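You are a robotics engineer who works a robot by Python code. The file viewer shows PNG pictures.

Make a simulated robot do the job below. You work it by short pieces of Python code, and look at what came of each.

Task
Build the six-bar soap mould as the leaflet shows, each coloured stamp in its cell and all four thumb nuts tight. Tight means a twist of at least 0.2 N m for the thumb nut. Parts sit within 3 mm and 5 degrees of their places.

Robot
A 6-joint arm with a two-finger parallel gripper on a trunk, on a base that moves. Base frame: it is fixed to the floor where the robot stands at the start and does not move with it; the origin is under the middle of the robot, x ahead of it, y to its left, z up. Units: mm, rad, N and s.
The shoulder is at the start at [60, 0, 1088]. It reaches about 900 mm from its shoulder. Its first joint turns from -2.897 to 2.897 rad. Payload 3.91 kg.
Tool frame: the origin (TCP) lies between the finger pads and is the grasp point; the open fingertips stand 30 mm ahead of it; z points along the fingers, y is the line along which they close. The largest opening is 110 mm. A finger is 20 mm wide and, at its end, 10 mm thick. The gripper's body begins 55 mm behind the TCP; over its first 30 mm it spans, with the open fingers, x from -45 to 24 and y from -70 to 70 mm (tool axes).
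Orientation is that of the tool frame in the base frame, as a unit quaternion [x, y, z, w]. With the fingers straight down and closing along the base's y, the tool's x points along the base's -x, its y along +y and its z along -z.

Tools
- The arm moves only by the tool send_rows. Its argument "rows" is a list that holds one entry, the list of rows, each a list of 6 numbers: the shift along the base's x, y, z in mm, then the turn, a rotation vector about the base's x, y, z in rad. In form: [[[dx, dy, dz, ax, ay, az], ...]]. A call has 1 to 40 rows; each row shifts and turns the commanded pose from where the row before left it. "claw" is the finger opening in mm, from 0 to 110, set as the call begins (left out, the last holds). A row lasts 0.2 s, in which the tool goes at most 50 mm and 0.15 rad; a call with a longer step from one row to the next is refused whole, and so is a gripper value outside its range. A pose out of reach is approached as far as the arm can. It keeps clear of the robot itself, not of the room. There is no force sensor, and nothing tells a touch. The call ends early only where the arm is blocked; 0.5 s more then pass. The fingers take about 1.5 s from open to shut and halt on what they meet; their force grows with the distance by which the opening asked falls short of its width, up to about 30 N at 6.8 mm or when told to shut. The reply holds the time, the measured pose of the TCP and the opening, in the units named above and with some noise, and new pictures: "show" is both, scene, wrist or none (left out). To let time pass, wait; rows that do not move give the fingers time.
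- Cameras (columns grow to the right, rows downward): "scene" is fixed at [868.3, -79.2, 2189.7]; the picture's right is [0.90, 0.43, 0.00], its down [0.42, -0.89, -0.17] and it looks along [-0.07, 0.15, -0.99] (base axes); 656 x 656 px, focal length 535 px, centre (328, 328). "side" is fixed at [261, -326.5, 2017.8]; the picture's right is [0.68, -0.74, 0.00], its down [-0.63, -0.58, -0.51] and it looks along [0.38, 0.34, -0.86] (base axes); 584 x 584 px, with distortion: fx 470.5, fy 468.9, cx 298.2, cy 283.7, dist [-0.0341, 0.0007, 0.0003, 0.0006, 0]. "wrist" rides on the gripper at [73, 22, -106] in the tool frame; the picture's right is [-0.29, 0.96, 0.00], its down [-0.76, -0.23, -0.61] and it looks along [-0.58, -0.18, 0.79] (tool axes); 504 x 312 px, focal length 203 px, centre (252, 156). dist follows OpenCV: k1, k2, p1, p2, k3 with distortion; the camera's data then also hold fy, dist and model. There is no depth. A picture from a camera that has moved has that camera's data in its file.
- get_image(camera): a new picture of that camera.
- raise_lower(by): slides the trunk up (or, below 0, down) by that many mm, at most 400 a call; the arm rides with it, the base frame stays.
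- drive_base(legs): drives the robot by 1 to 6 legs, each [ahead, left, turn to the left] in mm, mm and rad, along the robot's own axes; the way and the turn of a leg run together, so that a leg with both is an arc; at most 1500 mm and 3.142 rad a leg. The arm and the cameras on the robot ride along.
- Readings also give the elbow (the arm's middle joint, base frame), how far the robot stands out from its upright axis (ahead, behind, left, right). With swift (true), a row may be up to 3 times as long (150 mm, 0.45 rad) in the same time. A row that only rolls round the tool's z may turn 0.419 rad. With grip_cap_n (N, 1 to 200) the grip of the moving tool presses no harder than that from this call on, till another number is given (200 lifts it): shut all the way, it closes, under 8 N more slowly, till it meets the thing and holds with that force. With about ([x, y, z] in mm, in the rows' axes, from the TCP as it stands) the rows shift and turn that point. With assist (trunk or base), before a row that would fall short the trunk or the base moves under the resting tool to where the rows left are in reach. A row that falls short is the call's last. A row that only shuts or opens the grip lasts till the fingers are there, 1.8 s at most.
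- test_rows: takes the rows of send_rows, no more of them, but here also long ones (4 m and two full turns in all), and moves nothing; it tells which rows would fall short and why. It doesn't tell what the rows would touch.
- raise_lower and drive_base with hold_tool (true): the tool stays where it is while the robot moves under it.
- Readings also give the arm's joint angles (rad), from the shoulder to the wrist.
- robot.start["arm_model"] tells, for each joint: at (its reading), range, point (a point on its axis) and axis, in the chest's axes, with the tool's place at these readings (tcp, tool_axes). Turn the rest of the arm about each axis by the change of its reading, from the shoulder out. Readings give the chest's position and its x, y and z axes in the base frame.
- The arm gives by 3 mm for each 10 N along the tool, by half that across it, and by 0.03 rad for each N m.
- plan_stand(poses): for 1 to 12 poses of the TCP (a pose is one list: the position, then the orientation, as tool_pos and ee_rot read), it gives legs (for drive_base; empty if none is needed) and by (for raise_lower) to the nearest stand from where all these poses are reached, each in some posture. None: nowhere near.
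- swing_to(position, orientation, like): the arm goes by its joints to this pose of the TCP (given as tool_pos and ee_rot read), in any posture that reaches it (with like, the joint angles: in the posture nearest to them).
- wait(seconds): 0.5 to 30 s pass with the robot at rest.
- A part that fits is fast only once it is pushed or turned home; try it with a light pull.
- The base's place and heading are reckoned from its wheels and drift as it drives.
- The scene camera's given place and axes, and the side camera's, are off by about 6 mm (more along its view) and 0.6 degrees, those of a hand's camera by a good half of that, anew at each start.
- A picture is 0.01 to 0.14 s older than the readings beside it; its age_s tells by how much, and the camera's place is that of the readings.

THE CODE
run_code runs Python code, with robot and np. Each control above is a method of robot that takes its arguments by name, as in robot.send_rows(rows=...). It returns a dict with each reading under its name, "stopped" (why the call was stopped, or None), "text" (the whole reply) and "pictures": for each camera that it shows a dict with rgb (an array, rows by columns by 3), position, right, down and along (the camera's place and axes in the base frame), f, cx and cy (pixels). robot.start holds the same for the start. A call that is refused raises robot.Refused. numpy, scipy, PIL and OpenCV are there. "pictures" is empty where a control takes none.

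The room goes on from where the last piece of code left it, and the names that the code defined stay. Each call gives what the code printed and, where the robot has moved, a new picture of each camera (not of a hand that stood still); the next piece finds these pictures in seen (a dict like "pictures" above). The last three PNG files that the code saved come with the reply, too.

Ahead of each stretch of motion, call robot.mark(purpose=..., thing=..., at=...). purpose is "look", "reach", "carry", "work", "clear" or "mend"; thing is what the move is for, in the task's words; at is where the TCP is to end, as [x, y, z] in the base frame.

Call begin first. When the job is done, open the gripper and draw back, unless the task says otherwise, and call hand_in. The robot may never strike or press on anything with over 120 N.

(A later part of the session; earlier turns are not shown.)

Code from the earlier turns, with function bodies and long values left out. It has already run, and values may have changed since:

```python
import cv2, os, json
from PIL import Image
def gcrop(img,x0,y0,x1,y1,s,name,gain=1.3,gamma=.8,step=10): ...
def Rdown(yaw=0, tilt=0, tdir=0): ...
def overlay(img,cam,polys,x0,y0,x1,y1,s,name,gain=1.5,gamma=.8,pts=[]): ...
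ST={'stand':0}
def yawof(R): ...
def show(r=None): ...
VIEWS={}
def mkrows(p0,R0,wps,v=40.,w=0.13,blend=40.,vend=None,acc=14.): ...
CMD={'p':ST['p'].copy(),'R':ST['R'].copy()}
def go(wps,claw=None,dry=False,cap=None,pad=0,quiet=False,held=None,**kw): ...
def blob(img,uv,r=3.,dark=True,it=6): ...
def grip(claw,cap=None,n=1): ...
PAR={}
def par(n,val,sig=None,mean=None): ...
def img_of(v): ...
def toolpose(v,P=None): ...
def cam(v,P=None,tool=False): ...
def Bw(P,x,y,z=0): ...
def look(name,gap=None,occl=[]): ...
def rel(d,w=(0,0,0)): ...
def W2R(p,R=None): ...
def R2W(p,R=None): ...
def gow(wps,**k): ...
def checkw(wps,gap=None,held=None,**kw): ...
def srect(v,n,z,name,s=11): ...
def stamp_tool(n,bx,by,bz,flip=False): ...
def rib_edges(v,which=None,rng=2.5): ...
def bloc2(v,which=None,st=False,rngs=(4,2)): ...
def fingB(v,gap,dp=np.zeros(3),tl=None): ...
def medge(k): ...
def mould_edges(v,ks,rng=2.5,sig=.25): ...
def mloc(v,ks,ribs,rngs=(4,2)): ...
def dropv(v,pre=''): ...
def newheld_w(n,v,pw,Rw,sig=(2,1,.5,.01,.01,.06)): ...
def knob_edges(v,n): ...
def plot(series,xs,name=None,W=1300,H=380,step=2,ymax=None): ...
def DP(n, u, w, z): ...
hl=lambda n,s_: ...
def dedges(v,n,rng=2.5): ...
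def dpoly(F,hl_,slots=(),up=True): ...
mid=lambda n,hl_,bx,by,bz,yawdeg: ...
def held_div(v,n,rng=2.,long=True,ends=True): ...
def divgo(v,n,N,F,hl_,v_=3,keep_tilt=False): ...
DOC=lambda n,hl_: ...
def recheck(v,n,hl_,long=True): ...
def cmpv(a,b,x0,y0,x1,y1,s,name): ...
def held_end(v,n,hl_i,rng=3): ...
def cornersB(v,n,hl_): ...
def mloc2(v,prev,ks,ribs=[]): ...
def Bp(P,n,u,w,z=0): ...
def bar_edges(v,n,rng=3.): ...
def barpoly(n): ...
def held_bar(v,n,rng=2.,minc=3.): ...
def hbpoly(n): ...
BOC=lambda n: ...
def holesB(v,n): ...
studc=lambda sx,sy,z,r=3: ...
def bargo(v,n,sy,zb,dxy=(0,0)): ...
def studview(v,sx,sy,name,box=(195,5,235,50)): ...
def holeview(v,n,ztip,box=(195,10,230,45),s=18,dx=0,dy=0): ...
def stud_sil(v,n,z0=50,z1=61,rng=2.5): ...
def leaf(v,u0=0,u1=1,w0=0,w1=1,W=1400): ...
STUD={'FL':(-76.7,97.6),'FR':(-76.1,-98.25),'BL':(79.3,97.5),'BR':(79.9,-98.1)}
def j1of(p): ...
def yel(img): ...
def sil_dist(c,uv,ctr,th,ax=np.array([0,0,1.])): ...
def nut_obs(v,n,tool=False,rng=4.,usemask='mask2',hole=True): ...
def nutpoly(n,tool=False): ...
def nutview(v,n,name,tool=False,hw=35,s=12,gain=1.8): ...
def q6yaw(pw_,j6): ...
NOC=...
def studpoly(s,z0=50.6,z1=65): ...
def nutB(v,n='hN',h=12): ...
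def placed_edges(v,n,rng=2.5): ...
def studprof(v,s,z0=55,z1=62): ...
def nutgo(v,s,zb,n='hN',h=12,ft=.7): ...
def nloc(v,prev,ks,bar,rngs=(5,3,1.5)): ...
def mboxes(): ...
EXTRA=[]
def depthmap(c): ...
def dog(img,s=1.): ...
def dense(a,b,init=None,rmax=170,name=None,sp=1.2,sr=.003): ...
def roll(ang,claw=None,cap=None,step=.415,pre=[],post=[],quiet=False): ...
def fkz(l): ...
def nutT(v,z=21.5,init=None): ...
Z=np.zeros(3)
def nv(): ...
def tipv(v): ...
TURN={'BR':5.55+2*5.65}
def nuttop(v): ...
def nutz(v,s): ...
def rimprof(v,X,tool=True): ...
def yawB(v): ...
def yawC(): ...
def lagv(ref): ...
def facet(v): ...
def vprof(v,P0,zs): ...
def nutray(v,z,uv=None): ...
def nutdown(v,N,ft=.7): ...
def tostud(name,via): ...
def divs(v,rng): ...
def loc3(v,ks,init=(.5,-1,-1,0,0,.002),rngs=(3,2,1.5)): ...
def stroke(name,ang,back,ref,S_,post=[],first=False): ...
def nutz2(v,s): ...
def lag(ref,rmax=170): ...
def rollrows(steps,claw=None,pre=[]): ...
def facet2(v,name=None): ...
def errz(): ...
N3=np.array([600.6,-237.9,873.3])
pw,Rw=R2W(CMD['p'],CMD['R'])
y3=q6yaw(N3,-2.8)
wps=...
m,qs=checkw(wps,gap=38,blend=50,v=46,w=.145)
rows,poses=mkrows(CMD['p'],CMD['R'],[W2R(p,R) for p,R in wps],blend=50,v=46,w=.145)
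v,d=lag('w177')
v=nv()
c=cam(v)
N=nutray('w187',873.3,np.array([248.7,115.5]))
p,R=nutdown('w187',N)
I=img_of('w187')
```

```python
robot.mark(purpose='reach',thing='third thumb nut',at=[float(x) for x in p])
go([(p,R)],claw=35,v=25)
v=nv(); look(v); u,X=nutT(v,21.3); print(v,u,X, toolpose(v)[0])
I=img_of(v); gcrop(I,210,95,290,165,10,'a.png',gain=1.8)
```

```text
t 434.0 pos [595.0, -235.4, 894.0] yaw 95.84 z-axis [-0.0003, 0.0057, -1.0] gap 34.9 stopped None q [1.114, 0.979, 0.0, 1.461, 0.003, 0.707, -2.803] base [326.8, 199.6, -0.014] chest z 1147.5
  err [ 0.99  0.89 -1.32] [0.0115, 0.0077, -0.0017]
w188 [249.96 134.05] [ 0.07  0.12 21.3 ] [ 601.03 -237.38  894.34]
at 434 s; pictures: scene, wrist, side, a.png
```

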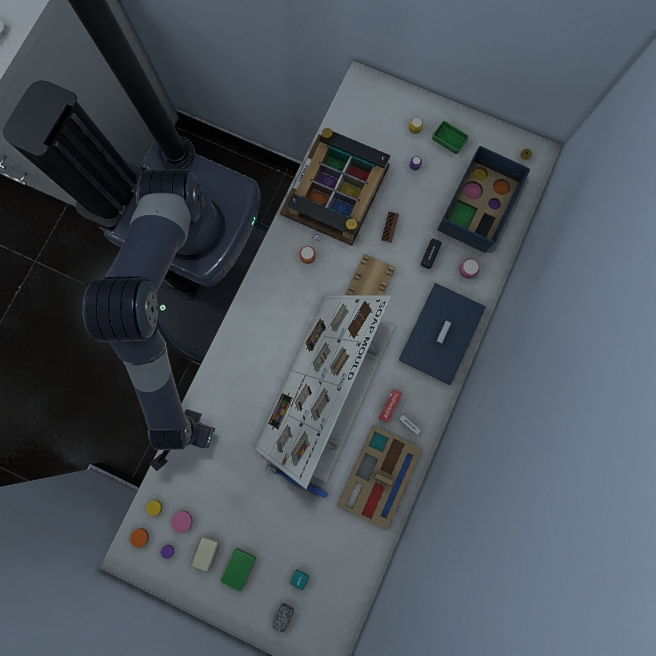

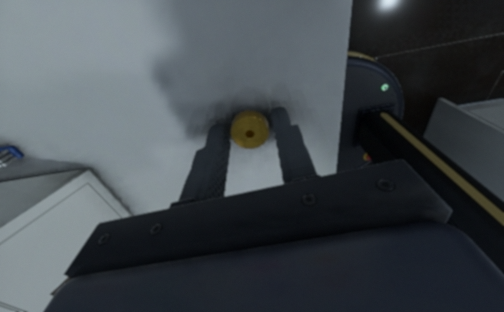

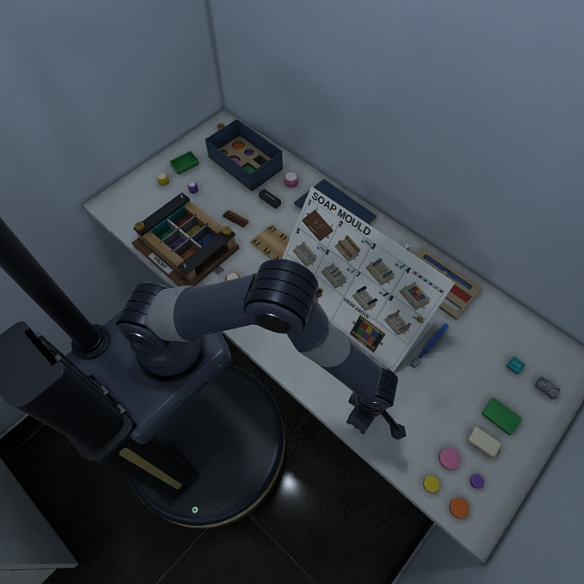

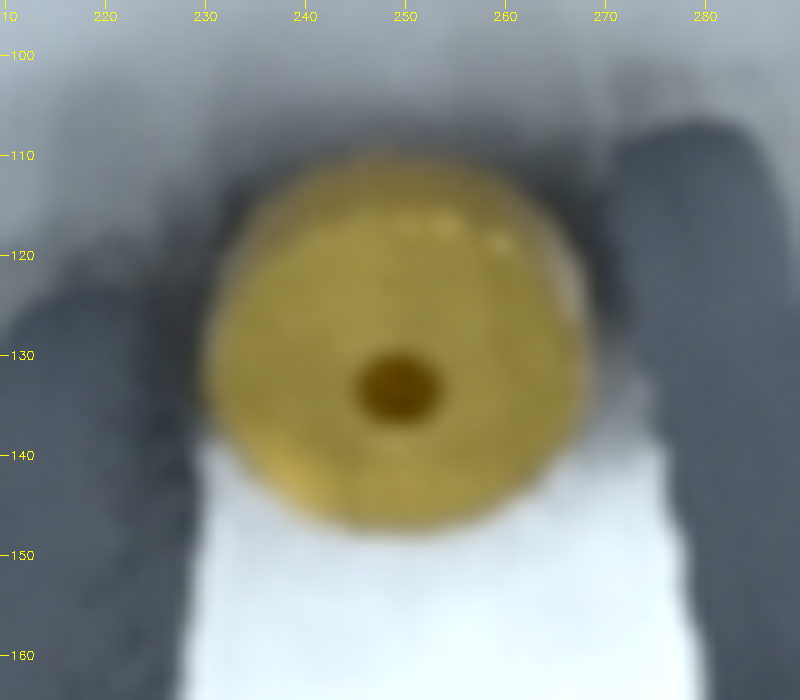

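```python
grip(0,cap=200)
v=nv(); look(v); u,X=nutT(v,21.3); print(v,u,X); par('hN',X)
wps,m,qs,tp=tostud('FR',[(625,0,1005),(615,250,1012)]); print(tp)
rows,poses=mkrows(CMD['p'],CMD['R'],[W2R(p,R) for p,R in wps],blend=35,v=46,w=.145); print(len(rows)); print(robot.test_rows(rows=[rows])['text']); print(np.round([p for p,R in poses],0))
```

```text
t 434.6 pos [595.4, -234.7, 894.1] yaw 95.91 z-axis [0.0013, 0.0015, -1.0] gap 24.8 stopped None q [1.114, 0.976, 0.0, 1.468, 0.003, 0.7, -2.803] base [326.8, 199.7, -0.014] chest z 1147.5
w189 [249.7  133.35] [ 0.67  0.11 21.3 ]
n 21 ikerr 0.0 arm-leaf 165 grip-leaf 130 back 432 left 414 zmin 878.3 
 q min [-0.77  0.25  0.    1.48 -0.    0.61 -2.86] 
 q max [ 1.12  0.94  0.    2.28  0.01  0.77 -2.8 ] end [-0.77  0.31  0.    2.19 -0.    0.64 -2.86]
[ 574.54  368.92 1011.59]
21
every row is in reach
[[ 594. -236.  909.]
 [ 594. -235.  937.]
 [ 597. -207.  961.]
 [ 602. -164.  970.]
 [ 608. -120.  979.]
 [ 613.  -75.  989.]
 [ 618.  -31.  998.]
 [ 621.   13. 1004.]
 [ 621.   51. 1006.]
 [ 620.   90. 1007.]
 [ 619.  129. 1009.]
 [ 618.  168. 1010.]
 [ 617.  207. 1011.]
 [ 615.  237. 1011.]
 [ 609.  274. 1012.]
 [ 599.  306. 1012.]
 [ 591.  329. 1012.]
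 [ 585.  347. 1012.]
 [ 581.  360. 1012.]
 [ 578.  368. 1012.]
 [ 577.  373. 1012.]]
at 435 s; pictures: scene, wrist, side
```

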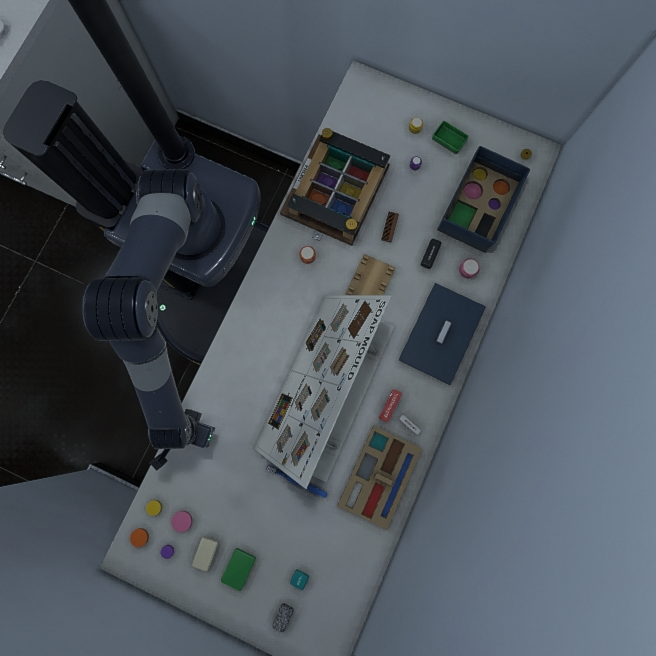

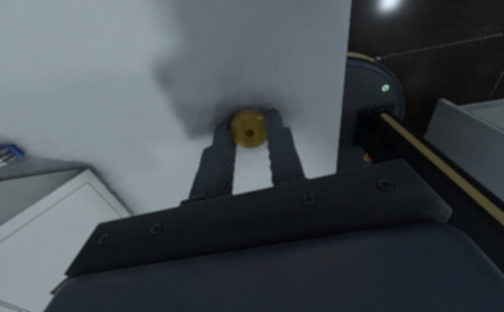

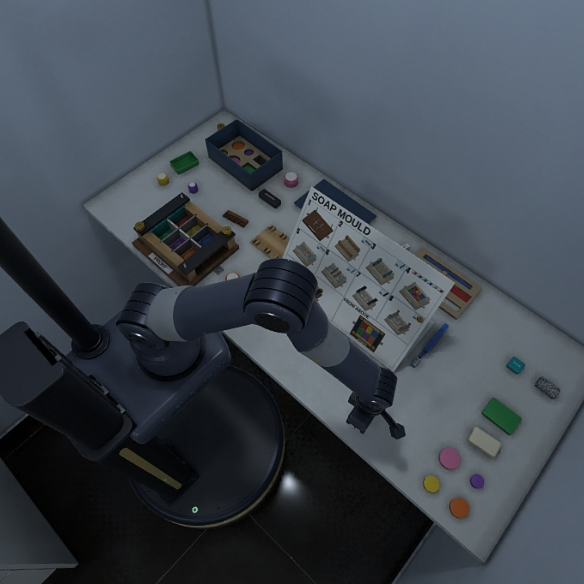

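```python
robot.mark(purpose='carry',thing='third thumb nut',at=[float(x) for x in W2R(tp)])
gow(wps,blend=35,v=46,w=.145)
v=nv(); look(v,occl=[NOC]); print(v); u,X=nutT(v,21.3); print(u,X)
c=cam(v); u=c.proj(Bw(PAR,*STUD['FR'],58)[None])[0]; print(u)
Image.fromarray(cv2.resize(np.clip(img_of(v)[:230]*1.6,0,255).astype(np.uint8),None,fx=3,fy=3,interpolation=cv2.INTER_CUBIC)).save('a.png')
```

```text
t 439.9 pos [577.1, 373.8, 1010.8] yaw -152.93 z-axis [-0.002, -0.0087, -1.0] gap 24.9 stopped None q [-0.768, 0.307, 0.0, 2.196, -0.009, 0.646, -2.854] base [326.8, 199.7, -0.014] chest z 1147.8
  err [ 0.29  1.09 -0.79] [-0.0087, 0.002, -0.003]
w190
[249.68 133.32] [ 0.7  0.1 21.3]
[250.27 102.  ]
at 440 s; pictures: scene, wrist, side, a.png
```

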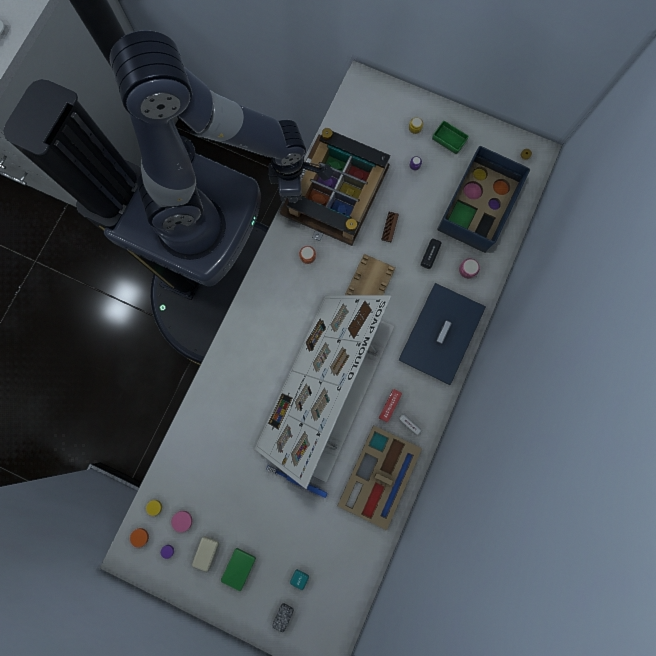

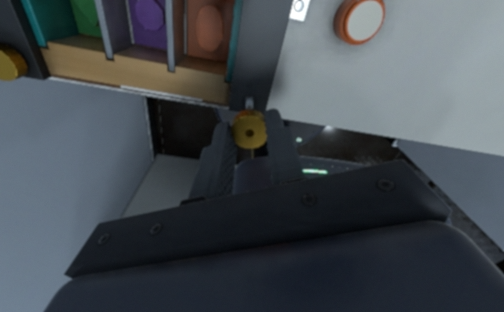

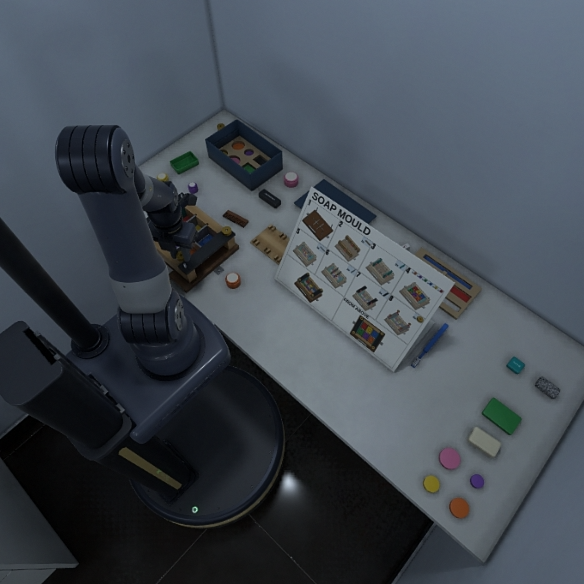

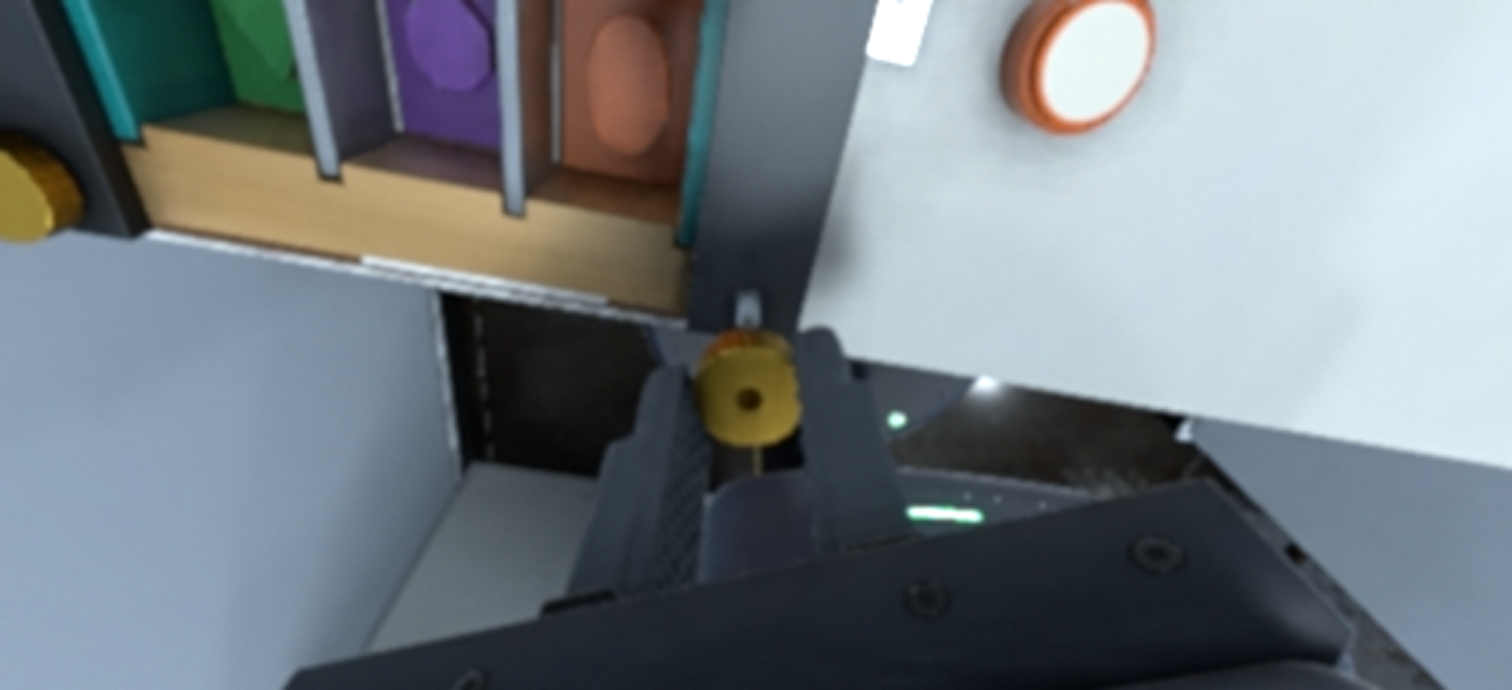

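```python
par('hN',X)
loc3('w190',['Fi','Fo'])
v='w190'; c=cam(v)
S=studprof(v,np.array(STUD['FR']),54,61)
a=overlay(img_of(v),c,studpoly(STUD['FR']),230,85,270,125,20,None,gain=2.); b=gcrop(img_of(v),230,85,270,125,20,None,gain=2.); Image.fromarray(np.hstack([a,b])).save('a.png')
print([k for k in PAR if 'bar' in k])
```

```text
{'Fi': 55, 'Fo': 81} 44 [1.0291, -1.0071, -1.0973, -0.0002, 0.0006, 0.0031] [0.26 0.27 0.52]
[(('w190', 'mFo1'), np.float64(0.6), np.float64(0.2)), (('w190', 'mFi0'), np.float64(0.4), np.float64(-0.3)), (('w190', 'mdiv2'), np.float64(0.3), np.float64(0.2)), (('w190', 'mdiv0'), np.float64(0.3), np.float64(-0.3))]
edges -3.8000000000000114 2.9999999999999645 centre [-76.02 -98.64] e [-0.19  0.98]
['barA', 'bard', 'barB', 'barL', 'barR']
at 440 s; pictures: a.png
```

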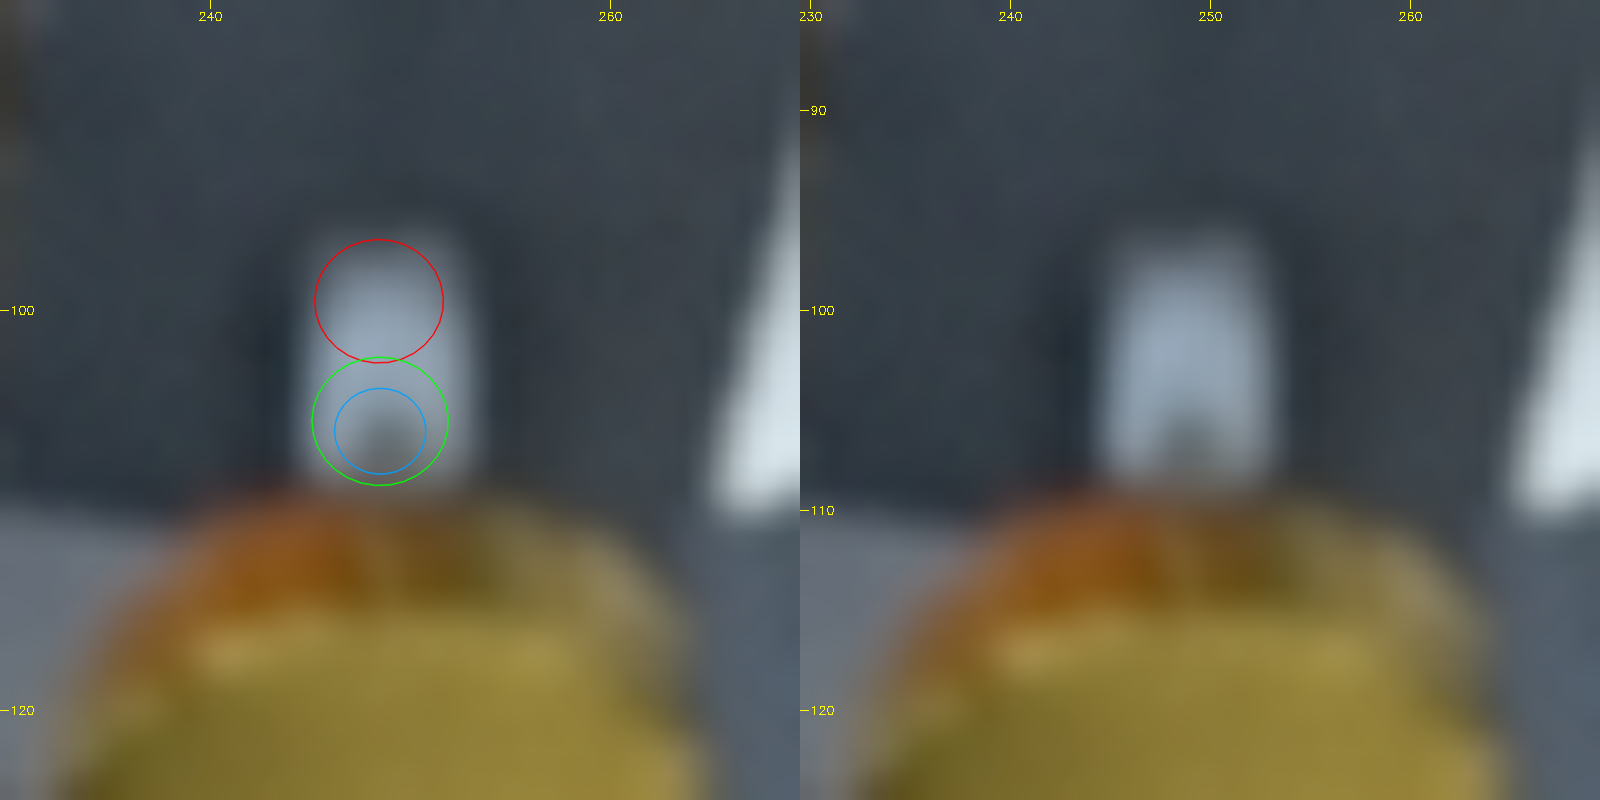

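```python
S=np.array([-76.25,-98.65]); ref='w190'
p,R=nutgo('w190',S,68.5,h=14,ft=.5)
robot.mark(purpose='carry',thing='third thumb nut',at=[float(x) for x in p])
go([(p,R)],v=20)
v=nv(); look(v,occl=[NOC]); dense(ref,v,rmax=130); o=nutB(v,h=14); print(v,o[:2]-S)
```

```text
move [  0.17  -0.06 -26.58] turn [0.004, -0.0006, 0.0]
t 441.0 pos [577.0, 374.3, 985.8] yaw -152.93 z-axis [-0.002, -0.0087, -1.0] gap 24.9 stopped None q [-0.768, 0.398, 0.0, 2.21, -0.012, 0.539, -2.85] base [326.8, 199.6, -0.014] chest z 1147.8
  err [0.02 1.65 0.79] [-0.0127, 0.0027, -0.003]
n 7303 corr 0.866 [0.2007, -1.1366, -0.348, 0.0011, 0.0028, 0.0035] sd [0.32 0.22 0.38]
nut bottom [-75.76 -98.19  69.58] tool axis [-0.0041, -0.0073, -1.0] axis point [-76.43 -98.42  69.59]
w191 [0.49 0.46]
at 441 s; pictures: scene, wrist, side
```

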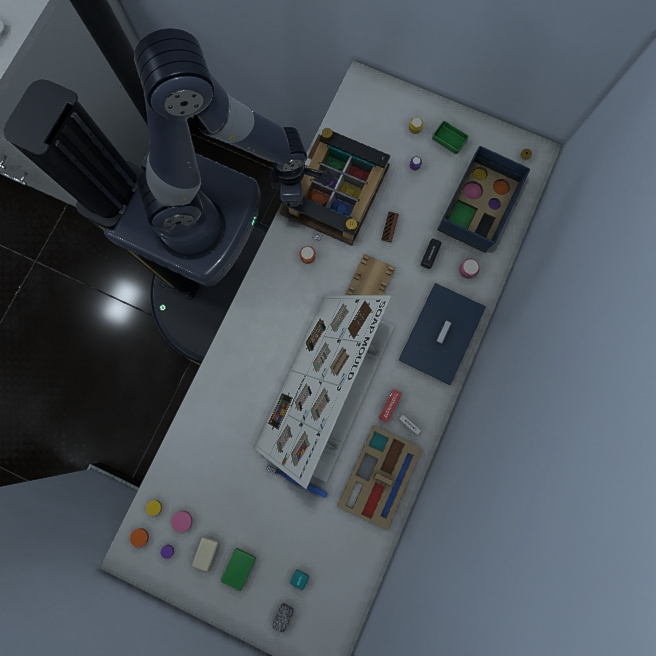

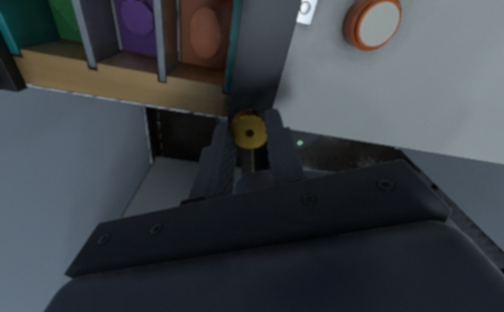

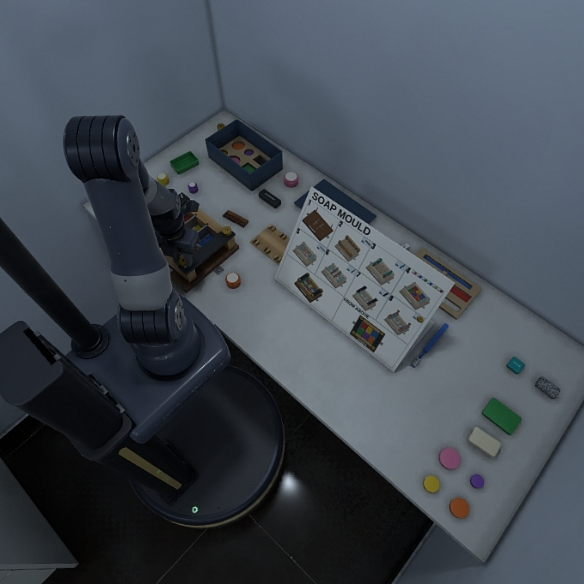

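```python
p,R=nutgo(v,S,65.8,h=14,ft=.5)
go([(p,R)],v=10)
v=nv(); look(v,occl=[NOC]); dense(ref,v,rmax=130); o=nutB(v,h=14); print(v,o[:2]-S)
```

```text
move [-0.57 -0.58 -3.78] turn [0.0037, -0.002, 0.0]
t 441.6 pos [575.8, 373.0, 980.2] yaw -152.93 z-axis [-0.0054, -0.0033, -1.0] gap 24.9 stopped None q [-0.763, 0.412, 0.0, 2.217, 0.003, 0.518, -2.869] base [326.8, 199.6, -0.014] chest z 1147.8
  err [-0.62  0.94 -1.03] [-0.011, 0.0081, -0.003]
n 7152 corr 0.840 [0.8111, -0.4498, -0.7541, 0.0011, 0.0029, 0.0026] sd [0.31 0.21 0.38]
nut bottom [-76.94 -98.76  65.53] tool axis [-0.0074, -0.0013, -1.0] axis point [-77.61 -98.99  65.53]
w192 [-0.69 -0.11]
at 442 s; pictures: scene, wrist, side
```

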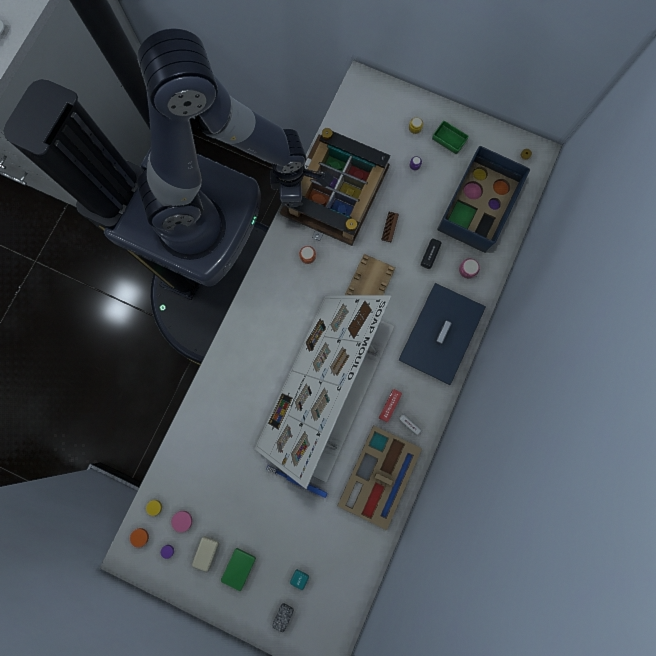

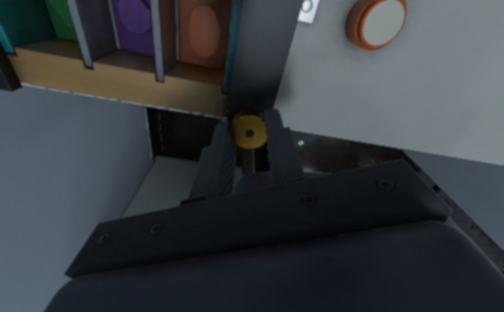

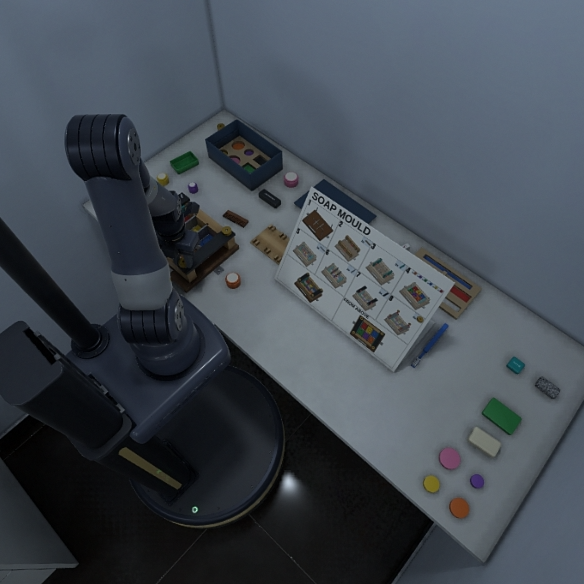

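```python
go([rel([.7,.1,-5.5],[0,-.003,0])],v=6)
v=nv(); look(v,occl=[NOC]); dense(ref,v,rmax=130); o=nutB(v,h=14); print(v,o[:2]-S, nutT(v,21.3))
```

```text
t 442.2 pos [576.3, 371.8, 975.2] yaw -152.82 z-axis [0.0024, -0.0015, -1.0] gap 24.9 stopped None q [-0.763, 0.429, 0.0, 2.222, -0.003, 0.487, -2.864] base [326.8, 199.7, -0.014] chest z 1147.8
  err [-0.82 -0.36 -0.53] [-0.0091, 0.0033, -0.0011]
n 7211 corr 0.825 [0.6853, -0.0528, 0.0458, 0.0019, 0.0026, 0.0029] sd [0.31 0.21 0.39]
nut bottom [-75.95 -98.92  60.36] tool axis [-0.0014, 0.0021, -1.0] axis point [-76.62 -99.15  60.36]
w193 [ 0.3  -0.27] (array([249.5 , 133.21]), array([ 0.83,  0.01, 21.3 ]))
at 442 s; pictures: scene, wrist, side
```

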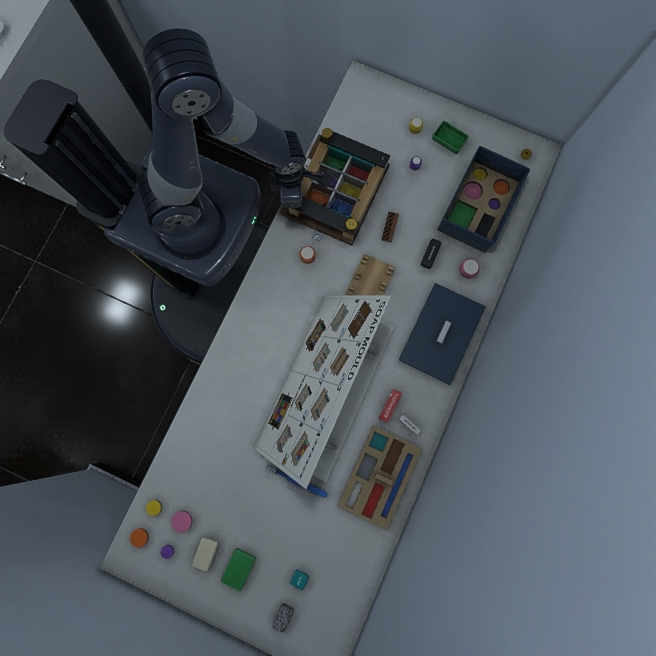

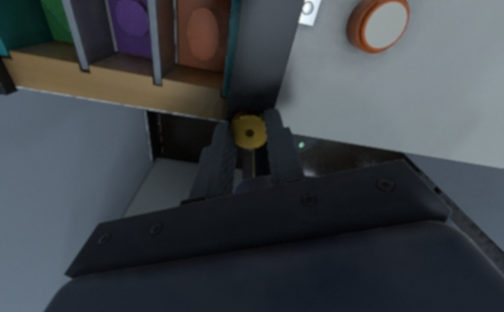

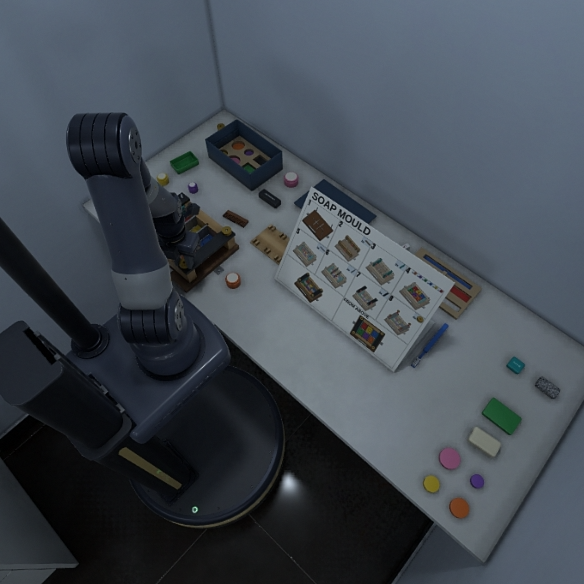

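```python
go([rel([0.1,.1,-8.2])],v=6)
v=nv(); look(v,occl=[NOC]); dense(ref,v,rmax=130); o=nutB(v,h=14); print(v,o[:2]-S, nutT(v,21.3), nutz2(v,S))
ax=CMD['R'][:,2]; print(robot.test_rows(rows=[[[0.,0.,0.]+[float(x) for x in ax*5.76/15]]*15])['text'])
```

```text
t 442.8 pos [577.3, 372.2, 971.6] yaw -152.93 z-axis [0.0019, 0.0005, -1.0] gap 24.9 stopped None q [-0.761, 0.445, 0.0, 2.222, 0.0, 0.471, -2.868] base [326.8, 199.6, -0.014] chest z 1148.0
  err [ 0.08 -0.06  4.07] [-0.0072, 0.0038, -0.003]
n 7185 corr 0.786 [1.0131, -1.1423, -0.6272, 0.0015, 0.0029, 0.003] sd [0.31 0.2  0.39]
nut bottom [-76.43 -98.64  56.8 ] tool axis [-0.0007, 0.0023, -1.0] axis point [-77.1  -98.87  56.8 ]
w194 [-0.18  0.01] (array([249.49, 133.4 ]), array([ 0.67, -0.05, 21.3 ])) (array([-76.03, -99.9 ,  71.17]), array([ 0.48,  1.37, 20.93]))
every row is in reach
at 443 s; pictures: scene, wrist, side
```

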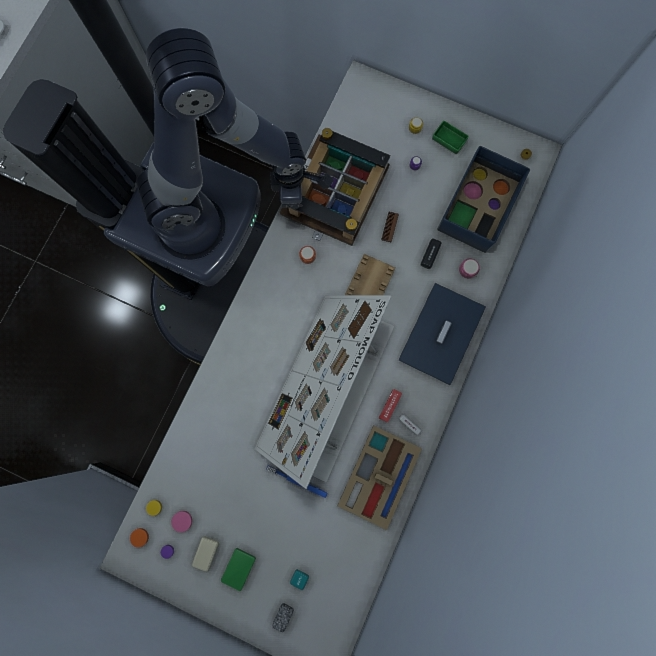

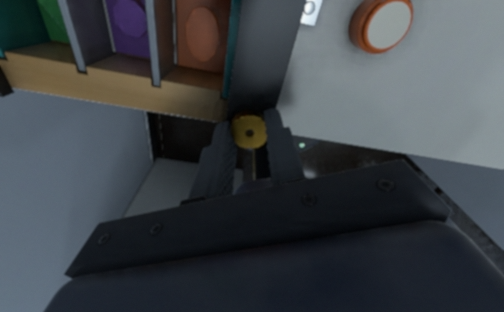

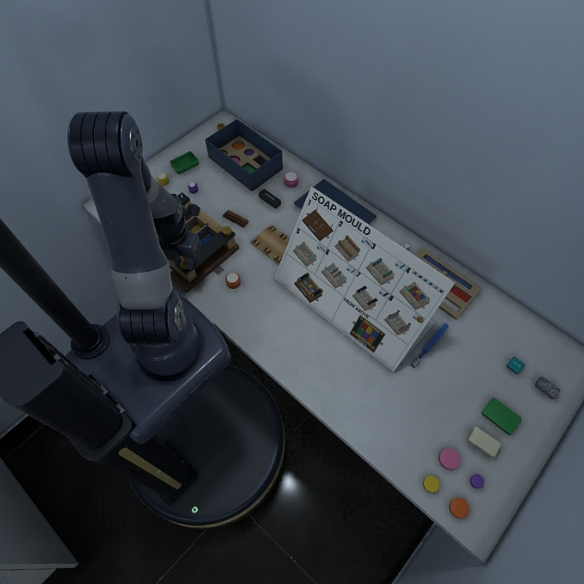

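```python
TURN['FR']=0.
robot.mark(purpose='work',thing='thumb nut (front right), screw down',at=[float(x) for x in CMD['p']])
v,P_,T_=stroke('FR',5.76,5.76,ref,S,first=True); print(nutz2(v,S)); show()
```

```text
t 446.3 pos [576.2, 373.0, 971.7] gap 24.9 q [-0.766, 0.45, 0.0, 2.222, -0.012, 0.468, 2.908] err [-1.02  0.74  4.17] [-0.0128, -0.0016, -0.0043] chest 1147.7 [-0.0004, 0.0007] [0.0, -5.934]
n 7103 corr 0.757 [0.2675, -1.6079, 0.2849, 0.0016, 0.0028, 0.0029] sd [0.3  0.19 0.38]
w195 top [-76.18 -99.04  70.93] in tool [-0.44  0.16 16.61] facet (np.float64(0.089), np.float64(-8.7)) J6 -2.866 turned 5.76
(array([-76.16, -99.11,  70.73]), array([-0.46,  0.23, 16.81]))
t 450.1 pos [577.3, 372.9, 966.7] yaw -152.59 z-axis [0.0039, 0.0009, -1.0] gap 32.9 stopped None q [-0.763, 0.461, 0.0, 2.224, -0.005, 0.454, -2.866] base [326.9, 199.7, -0.014] chest z 1147.5
at 450 s; pictures: scene, wrist, side
```

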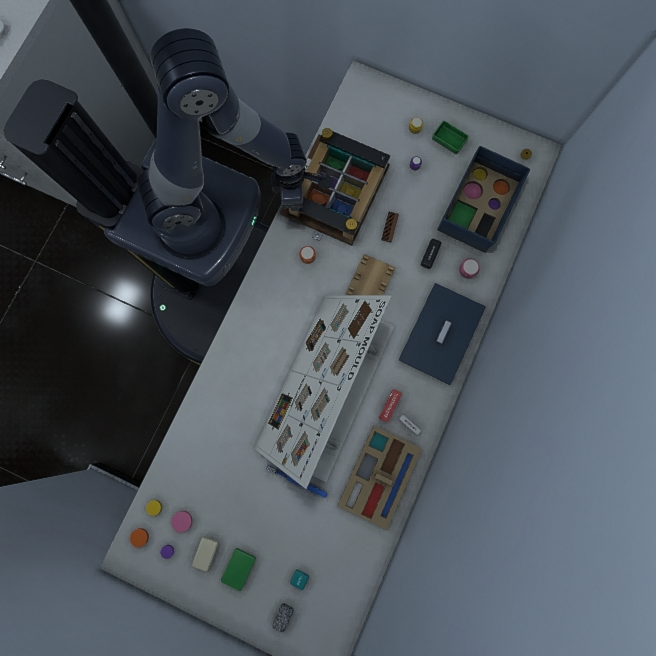

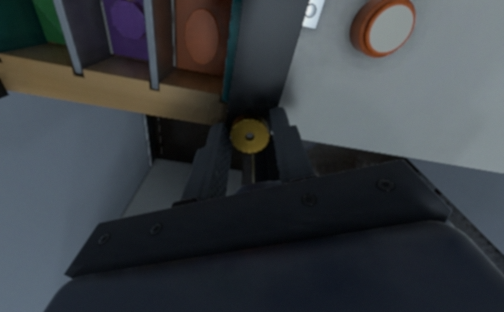

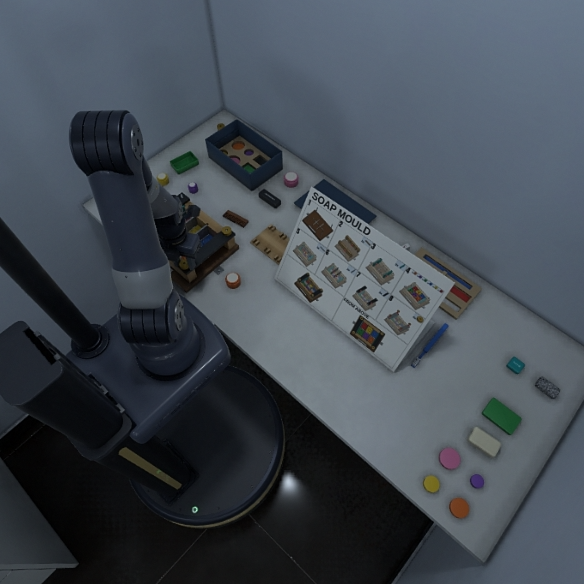

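```python
for i in range(2):
    v,P_,T_=stroke('FR',5.76,5.76,ref,S); print(nutz2(v,S))
Image.fromarray(np.hstack([gcrop(img_of(x),222,108,278,160,10,None,gain=2.) for x in ('w195','w196','w197')])).save('a.png')
```

```text
t 454.0 pos [578.1, 374.5, 967.2] gap 24.8 q [-0.77, 0.464, 0.0, 2.22, -0.017, 0.454, 2.92] err [ 0.88  2.24 -0.33] [-0.0128, -0.0016, -0.0061] chest 1147.5 [0.0001, 0.001] [0.0, -5.934]
n 7086 corr 0.772 [1.9421, -1.0432, -1.1745, 0.0006, 0.0025, 0.002] sd [0.31 0.19 0.38]
w196 top [-76.17 -99.06  70.79] in tool [-0.8   1.11 16.04] facet (np.float64(0.081), np.float64(5.2)) J6 -2.862 turned 11.52
(array([-76.16, -99.1 ,  70.01]), array([-0.82,  1.14, 16.82]))
t 461.7 pos [578.2, 374.5, 967.0] gap 25.0 q [-0.768, 0.464, 0.0, 2.222, -0.012, 0.449, 2.911] err [ 0.98  2.24 -0.53] [-0.01, -0.0024, -0.0043] chest 1147.5 [0.0, 0.0012] [0.0, -5.934]
n 7114 corr 0.764 [0.6477, -0.5051, -0.3017, 0.0017, 0.0029, 0.0031] sd [0.31 0.19 0.38]
w197 top [-76.19 -98.97  69.34] in tool [ 0.26  0.5  17.91] facet (np.float64(0.094), np.float64(1.0)) J6 -2.868 turned 17.28
(array([-76.14, -99.25,  68.91]), array([ 0.18,  0.78, 18.34]))
at 466 s; pictures: scene, wrist, side, a.png
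```

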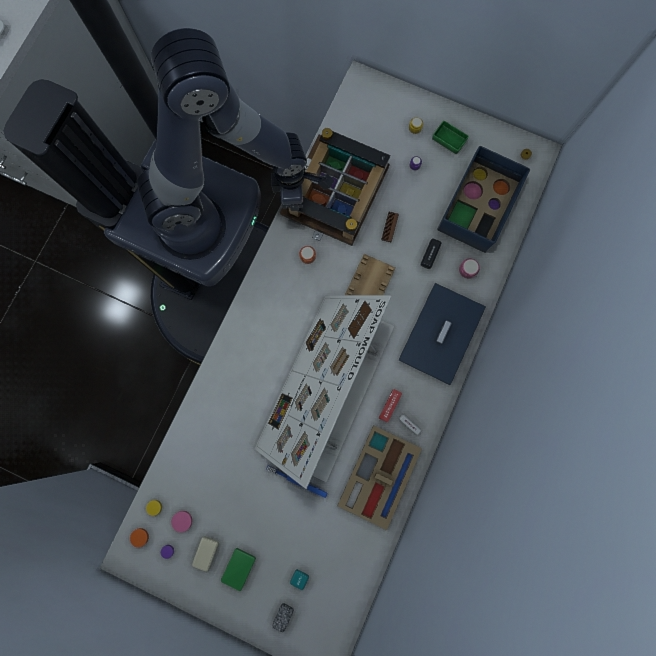

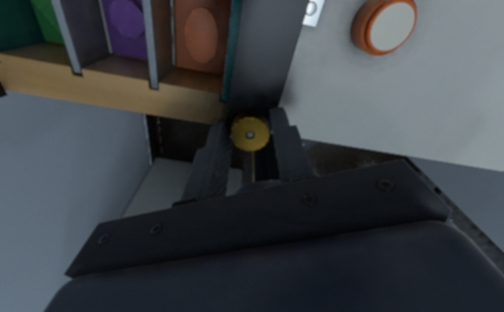

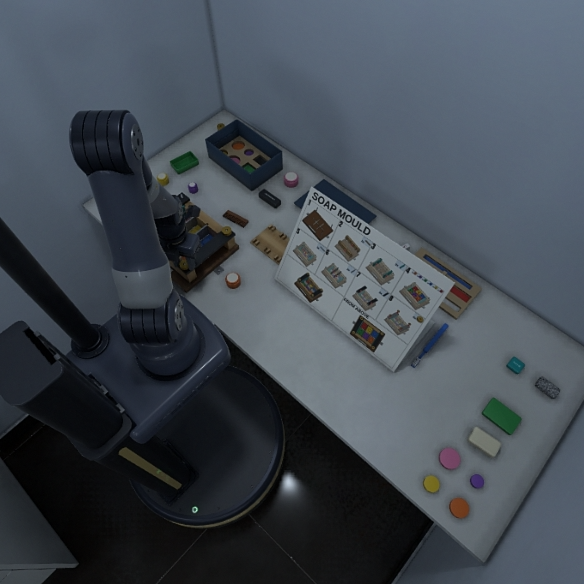

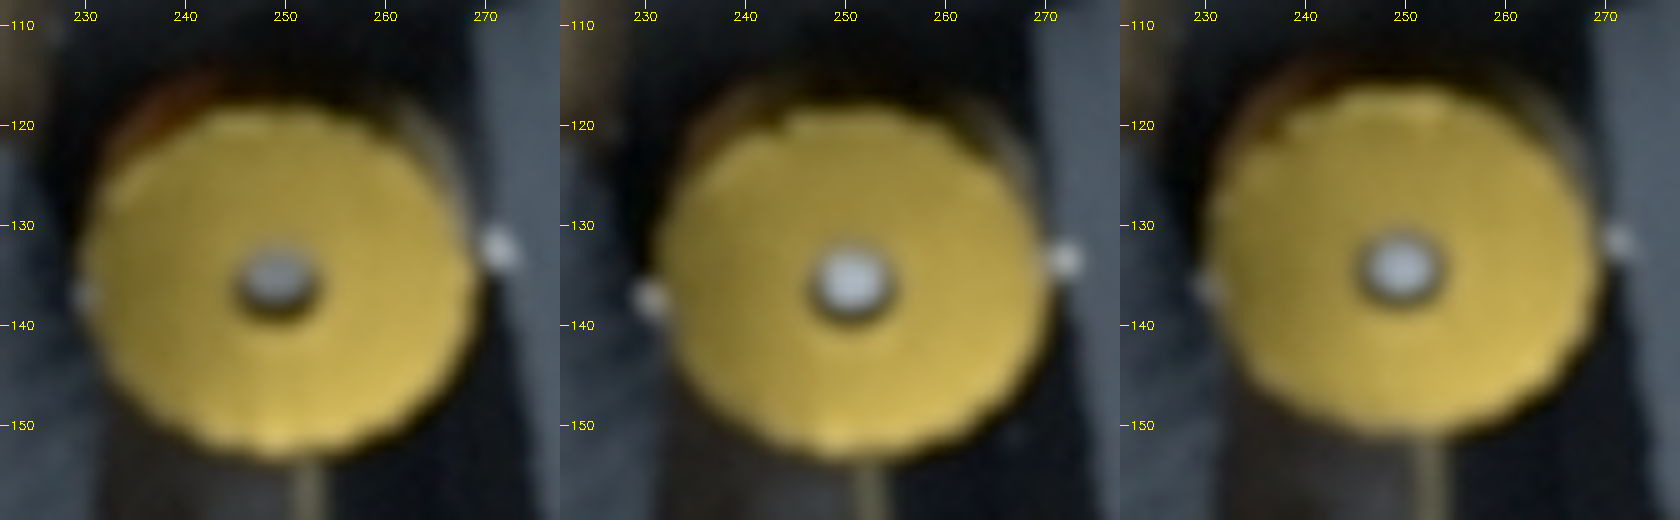

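```python
v,P_,T_=stroke('FR',5.76,5.76,ref,S); print(nutz2(v,S))
Image.fromarray(np.hstack([gcrop(img_of(x),222,108,278,160,10,None,gain=2.) for x in ('w197',v,'w177','w186')])).save('a.png')
```

```text
t 469.7 pos [576.8, 372.5, 966.2] gap 25.0 q [-0.77, 0.466, 0.0, 2.222, -0.016, 0.452, 2.918] err [-0.42  0.24 -1.33] [-0.011, -0.0006, -0.007] chest 1147.5 [0.0001, 0.0007] [0.0, -5.934]
n 7111 corr 0.764 [1.3208, -1.7596, -1.0562, 0.0008, 0.0028, 0.0025] sd [0.32 0.2  0.39]
w198 top [-76.19 -98.97  70.19] in tool [-0.28  0.18 17.52] facet (np.float64(0.028), np.float64(7.5)) J6 -2.871 turned 23.04
(array([-76.15, -99.18,  68.08]), array([-0.34,  0.39, 19.63]))
at 474 s; pictures: scene, wrist, side
```

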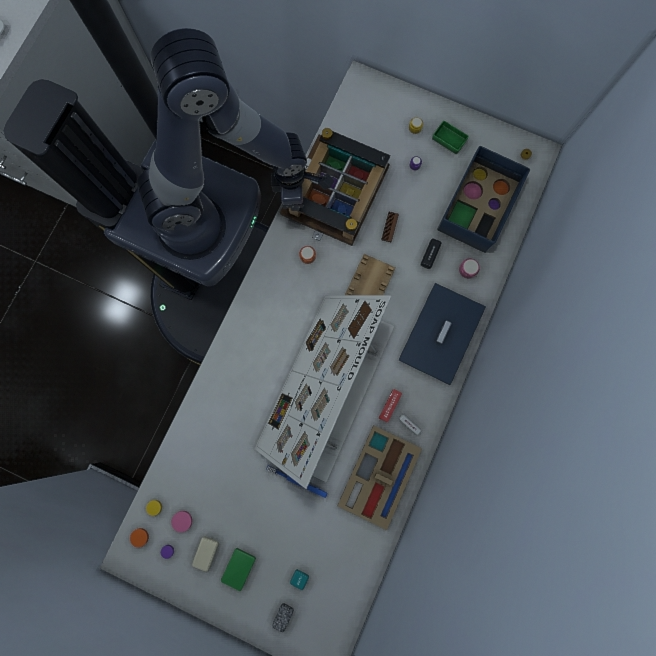

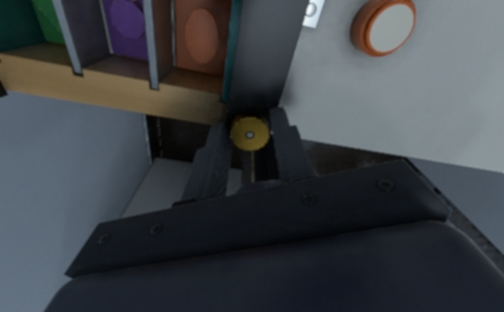

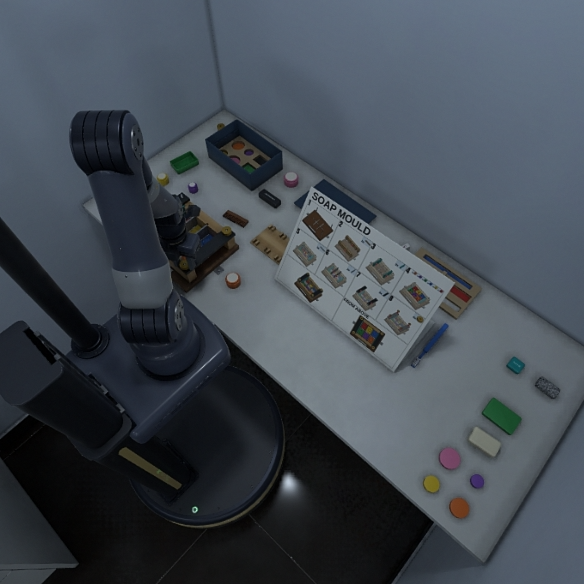

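```python
Image.fromarray(np.hstack([gcrop(img_of(x),222,108,278,160,8,None,gain=2.) for x in ('w197','w198','w177','w186')])).save('b.png')
for x in ('w173','w174','w175','w176','w177','w186'):
    try: print(x,VIEWS[x]['gap'],nutz2(x,np.array(STUD['FL'])))
    except Exception as e: print(x,e)
```

```text
w173 25.2 (array([-77.03,  95.18,  66.48]), array([-0.98, -0.03, 23.02]))
w174 25.2 (array([-77.12,  95.36,  66.19]), array([-1.  , -0.13, 23.16]))
w175 25.2 (array([-77.23,  95.49,  65.93]), array([-1.02, -0.14, 23.25]))
w176 25.2 (array([-77.27,  95.78,  65.88]), array([-1.04, -0.31, 23.23]))
w177 24.6 (array([-76.42,  97.81,  65.79]), array([ 0.23,  0.54, 23.59]))
w186 38.0 (array([-76.04,  97.62,  66.43]), array([ 2.08,  0.14, 22.72]))
at 474 s; pictures: b.png
```

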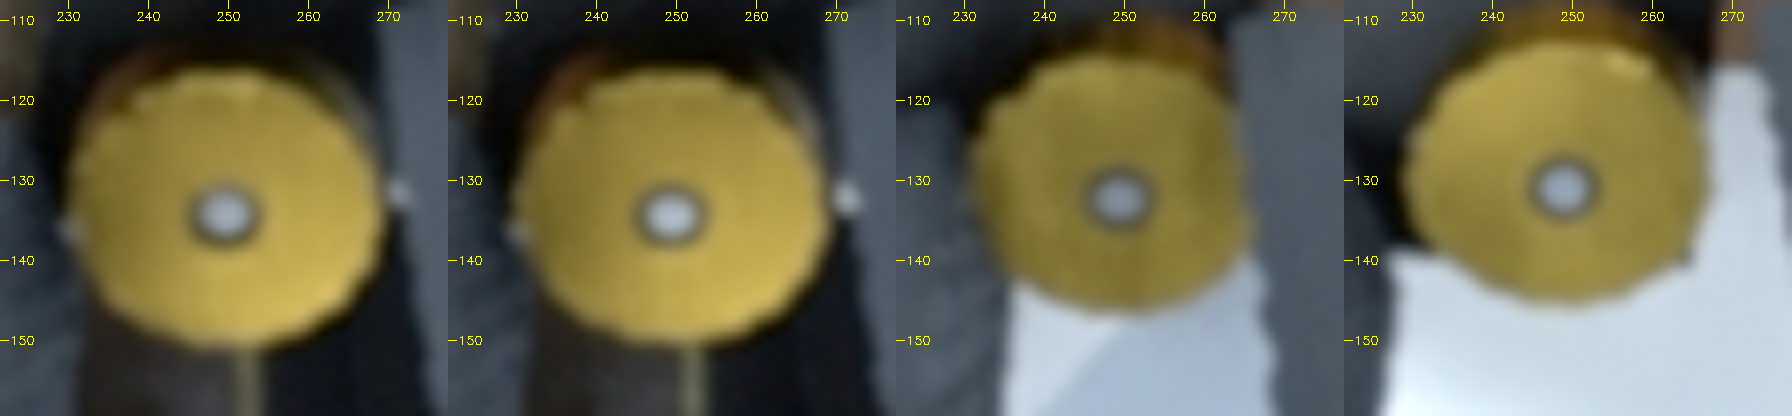

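```python
robot.mark(purpose='work',thing='thumb nut (front right), tighten',at=[float(x) for x in CMD['p']])
st=[.3,.415,.415,.415,.415,.3,.18,.1,.06,.06]
rollrows(st,claw=0,pre=[Z]); TURN['FR']+=sum(st); print(TURN)
v=nv(); look(v,occl=[NOC]); loc3(v,['Fi','Bi']); v1=v
d=(yawB(v)-yawC()-PAR['st4'][2]+np.pi)%(2*np.pi)-np.pi; print(v,'lag',d,errz(),ST['gap'])
```

```text
t 476.3 gap 24.7 q [-0.754, 0.461, 0.0, 2.225, 0.017, 0.45, -0.23] err [-0.22 -0.76 -1.23] [-0.0006, 0.0094, -0.0011]
{'BR': 33.8, 'FL': 26.40999999999999, 'FR': 25.7}
Traceback (most recent call last):
  File "code271", line 4, in <module>
    v=nv(); look(v,occl=[NOC]); loc3(v,['Fi','Bi']); v1=v
                                ~~~~^^^^^^^^^^^^^^^
  File "code239", line 9, in loc3
    print(o,n,np.round(PAR['dv_'+v],4).tolist(),SD['dv_'+v][:3]); worst(4,lambda k:k[0]==v)
                                                ~~^^^^^^^^^
KeyError: 'dv_w199'
at 476 s; pictures: scene, wrist, side
```

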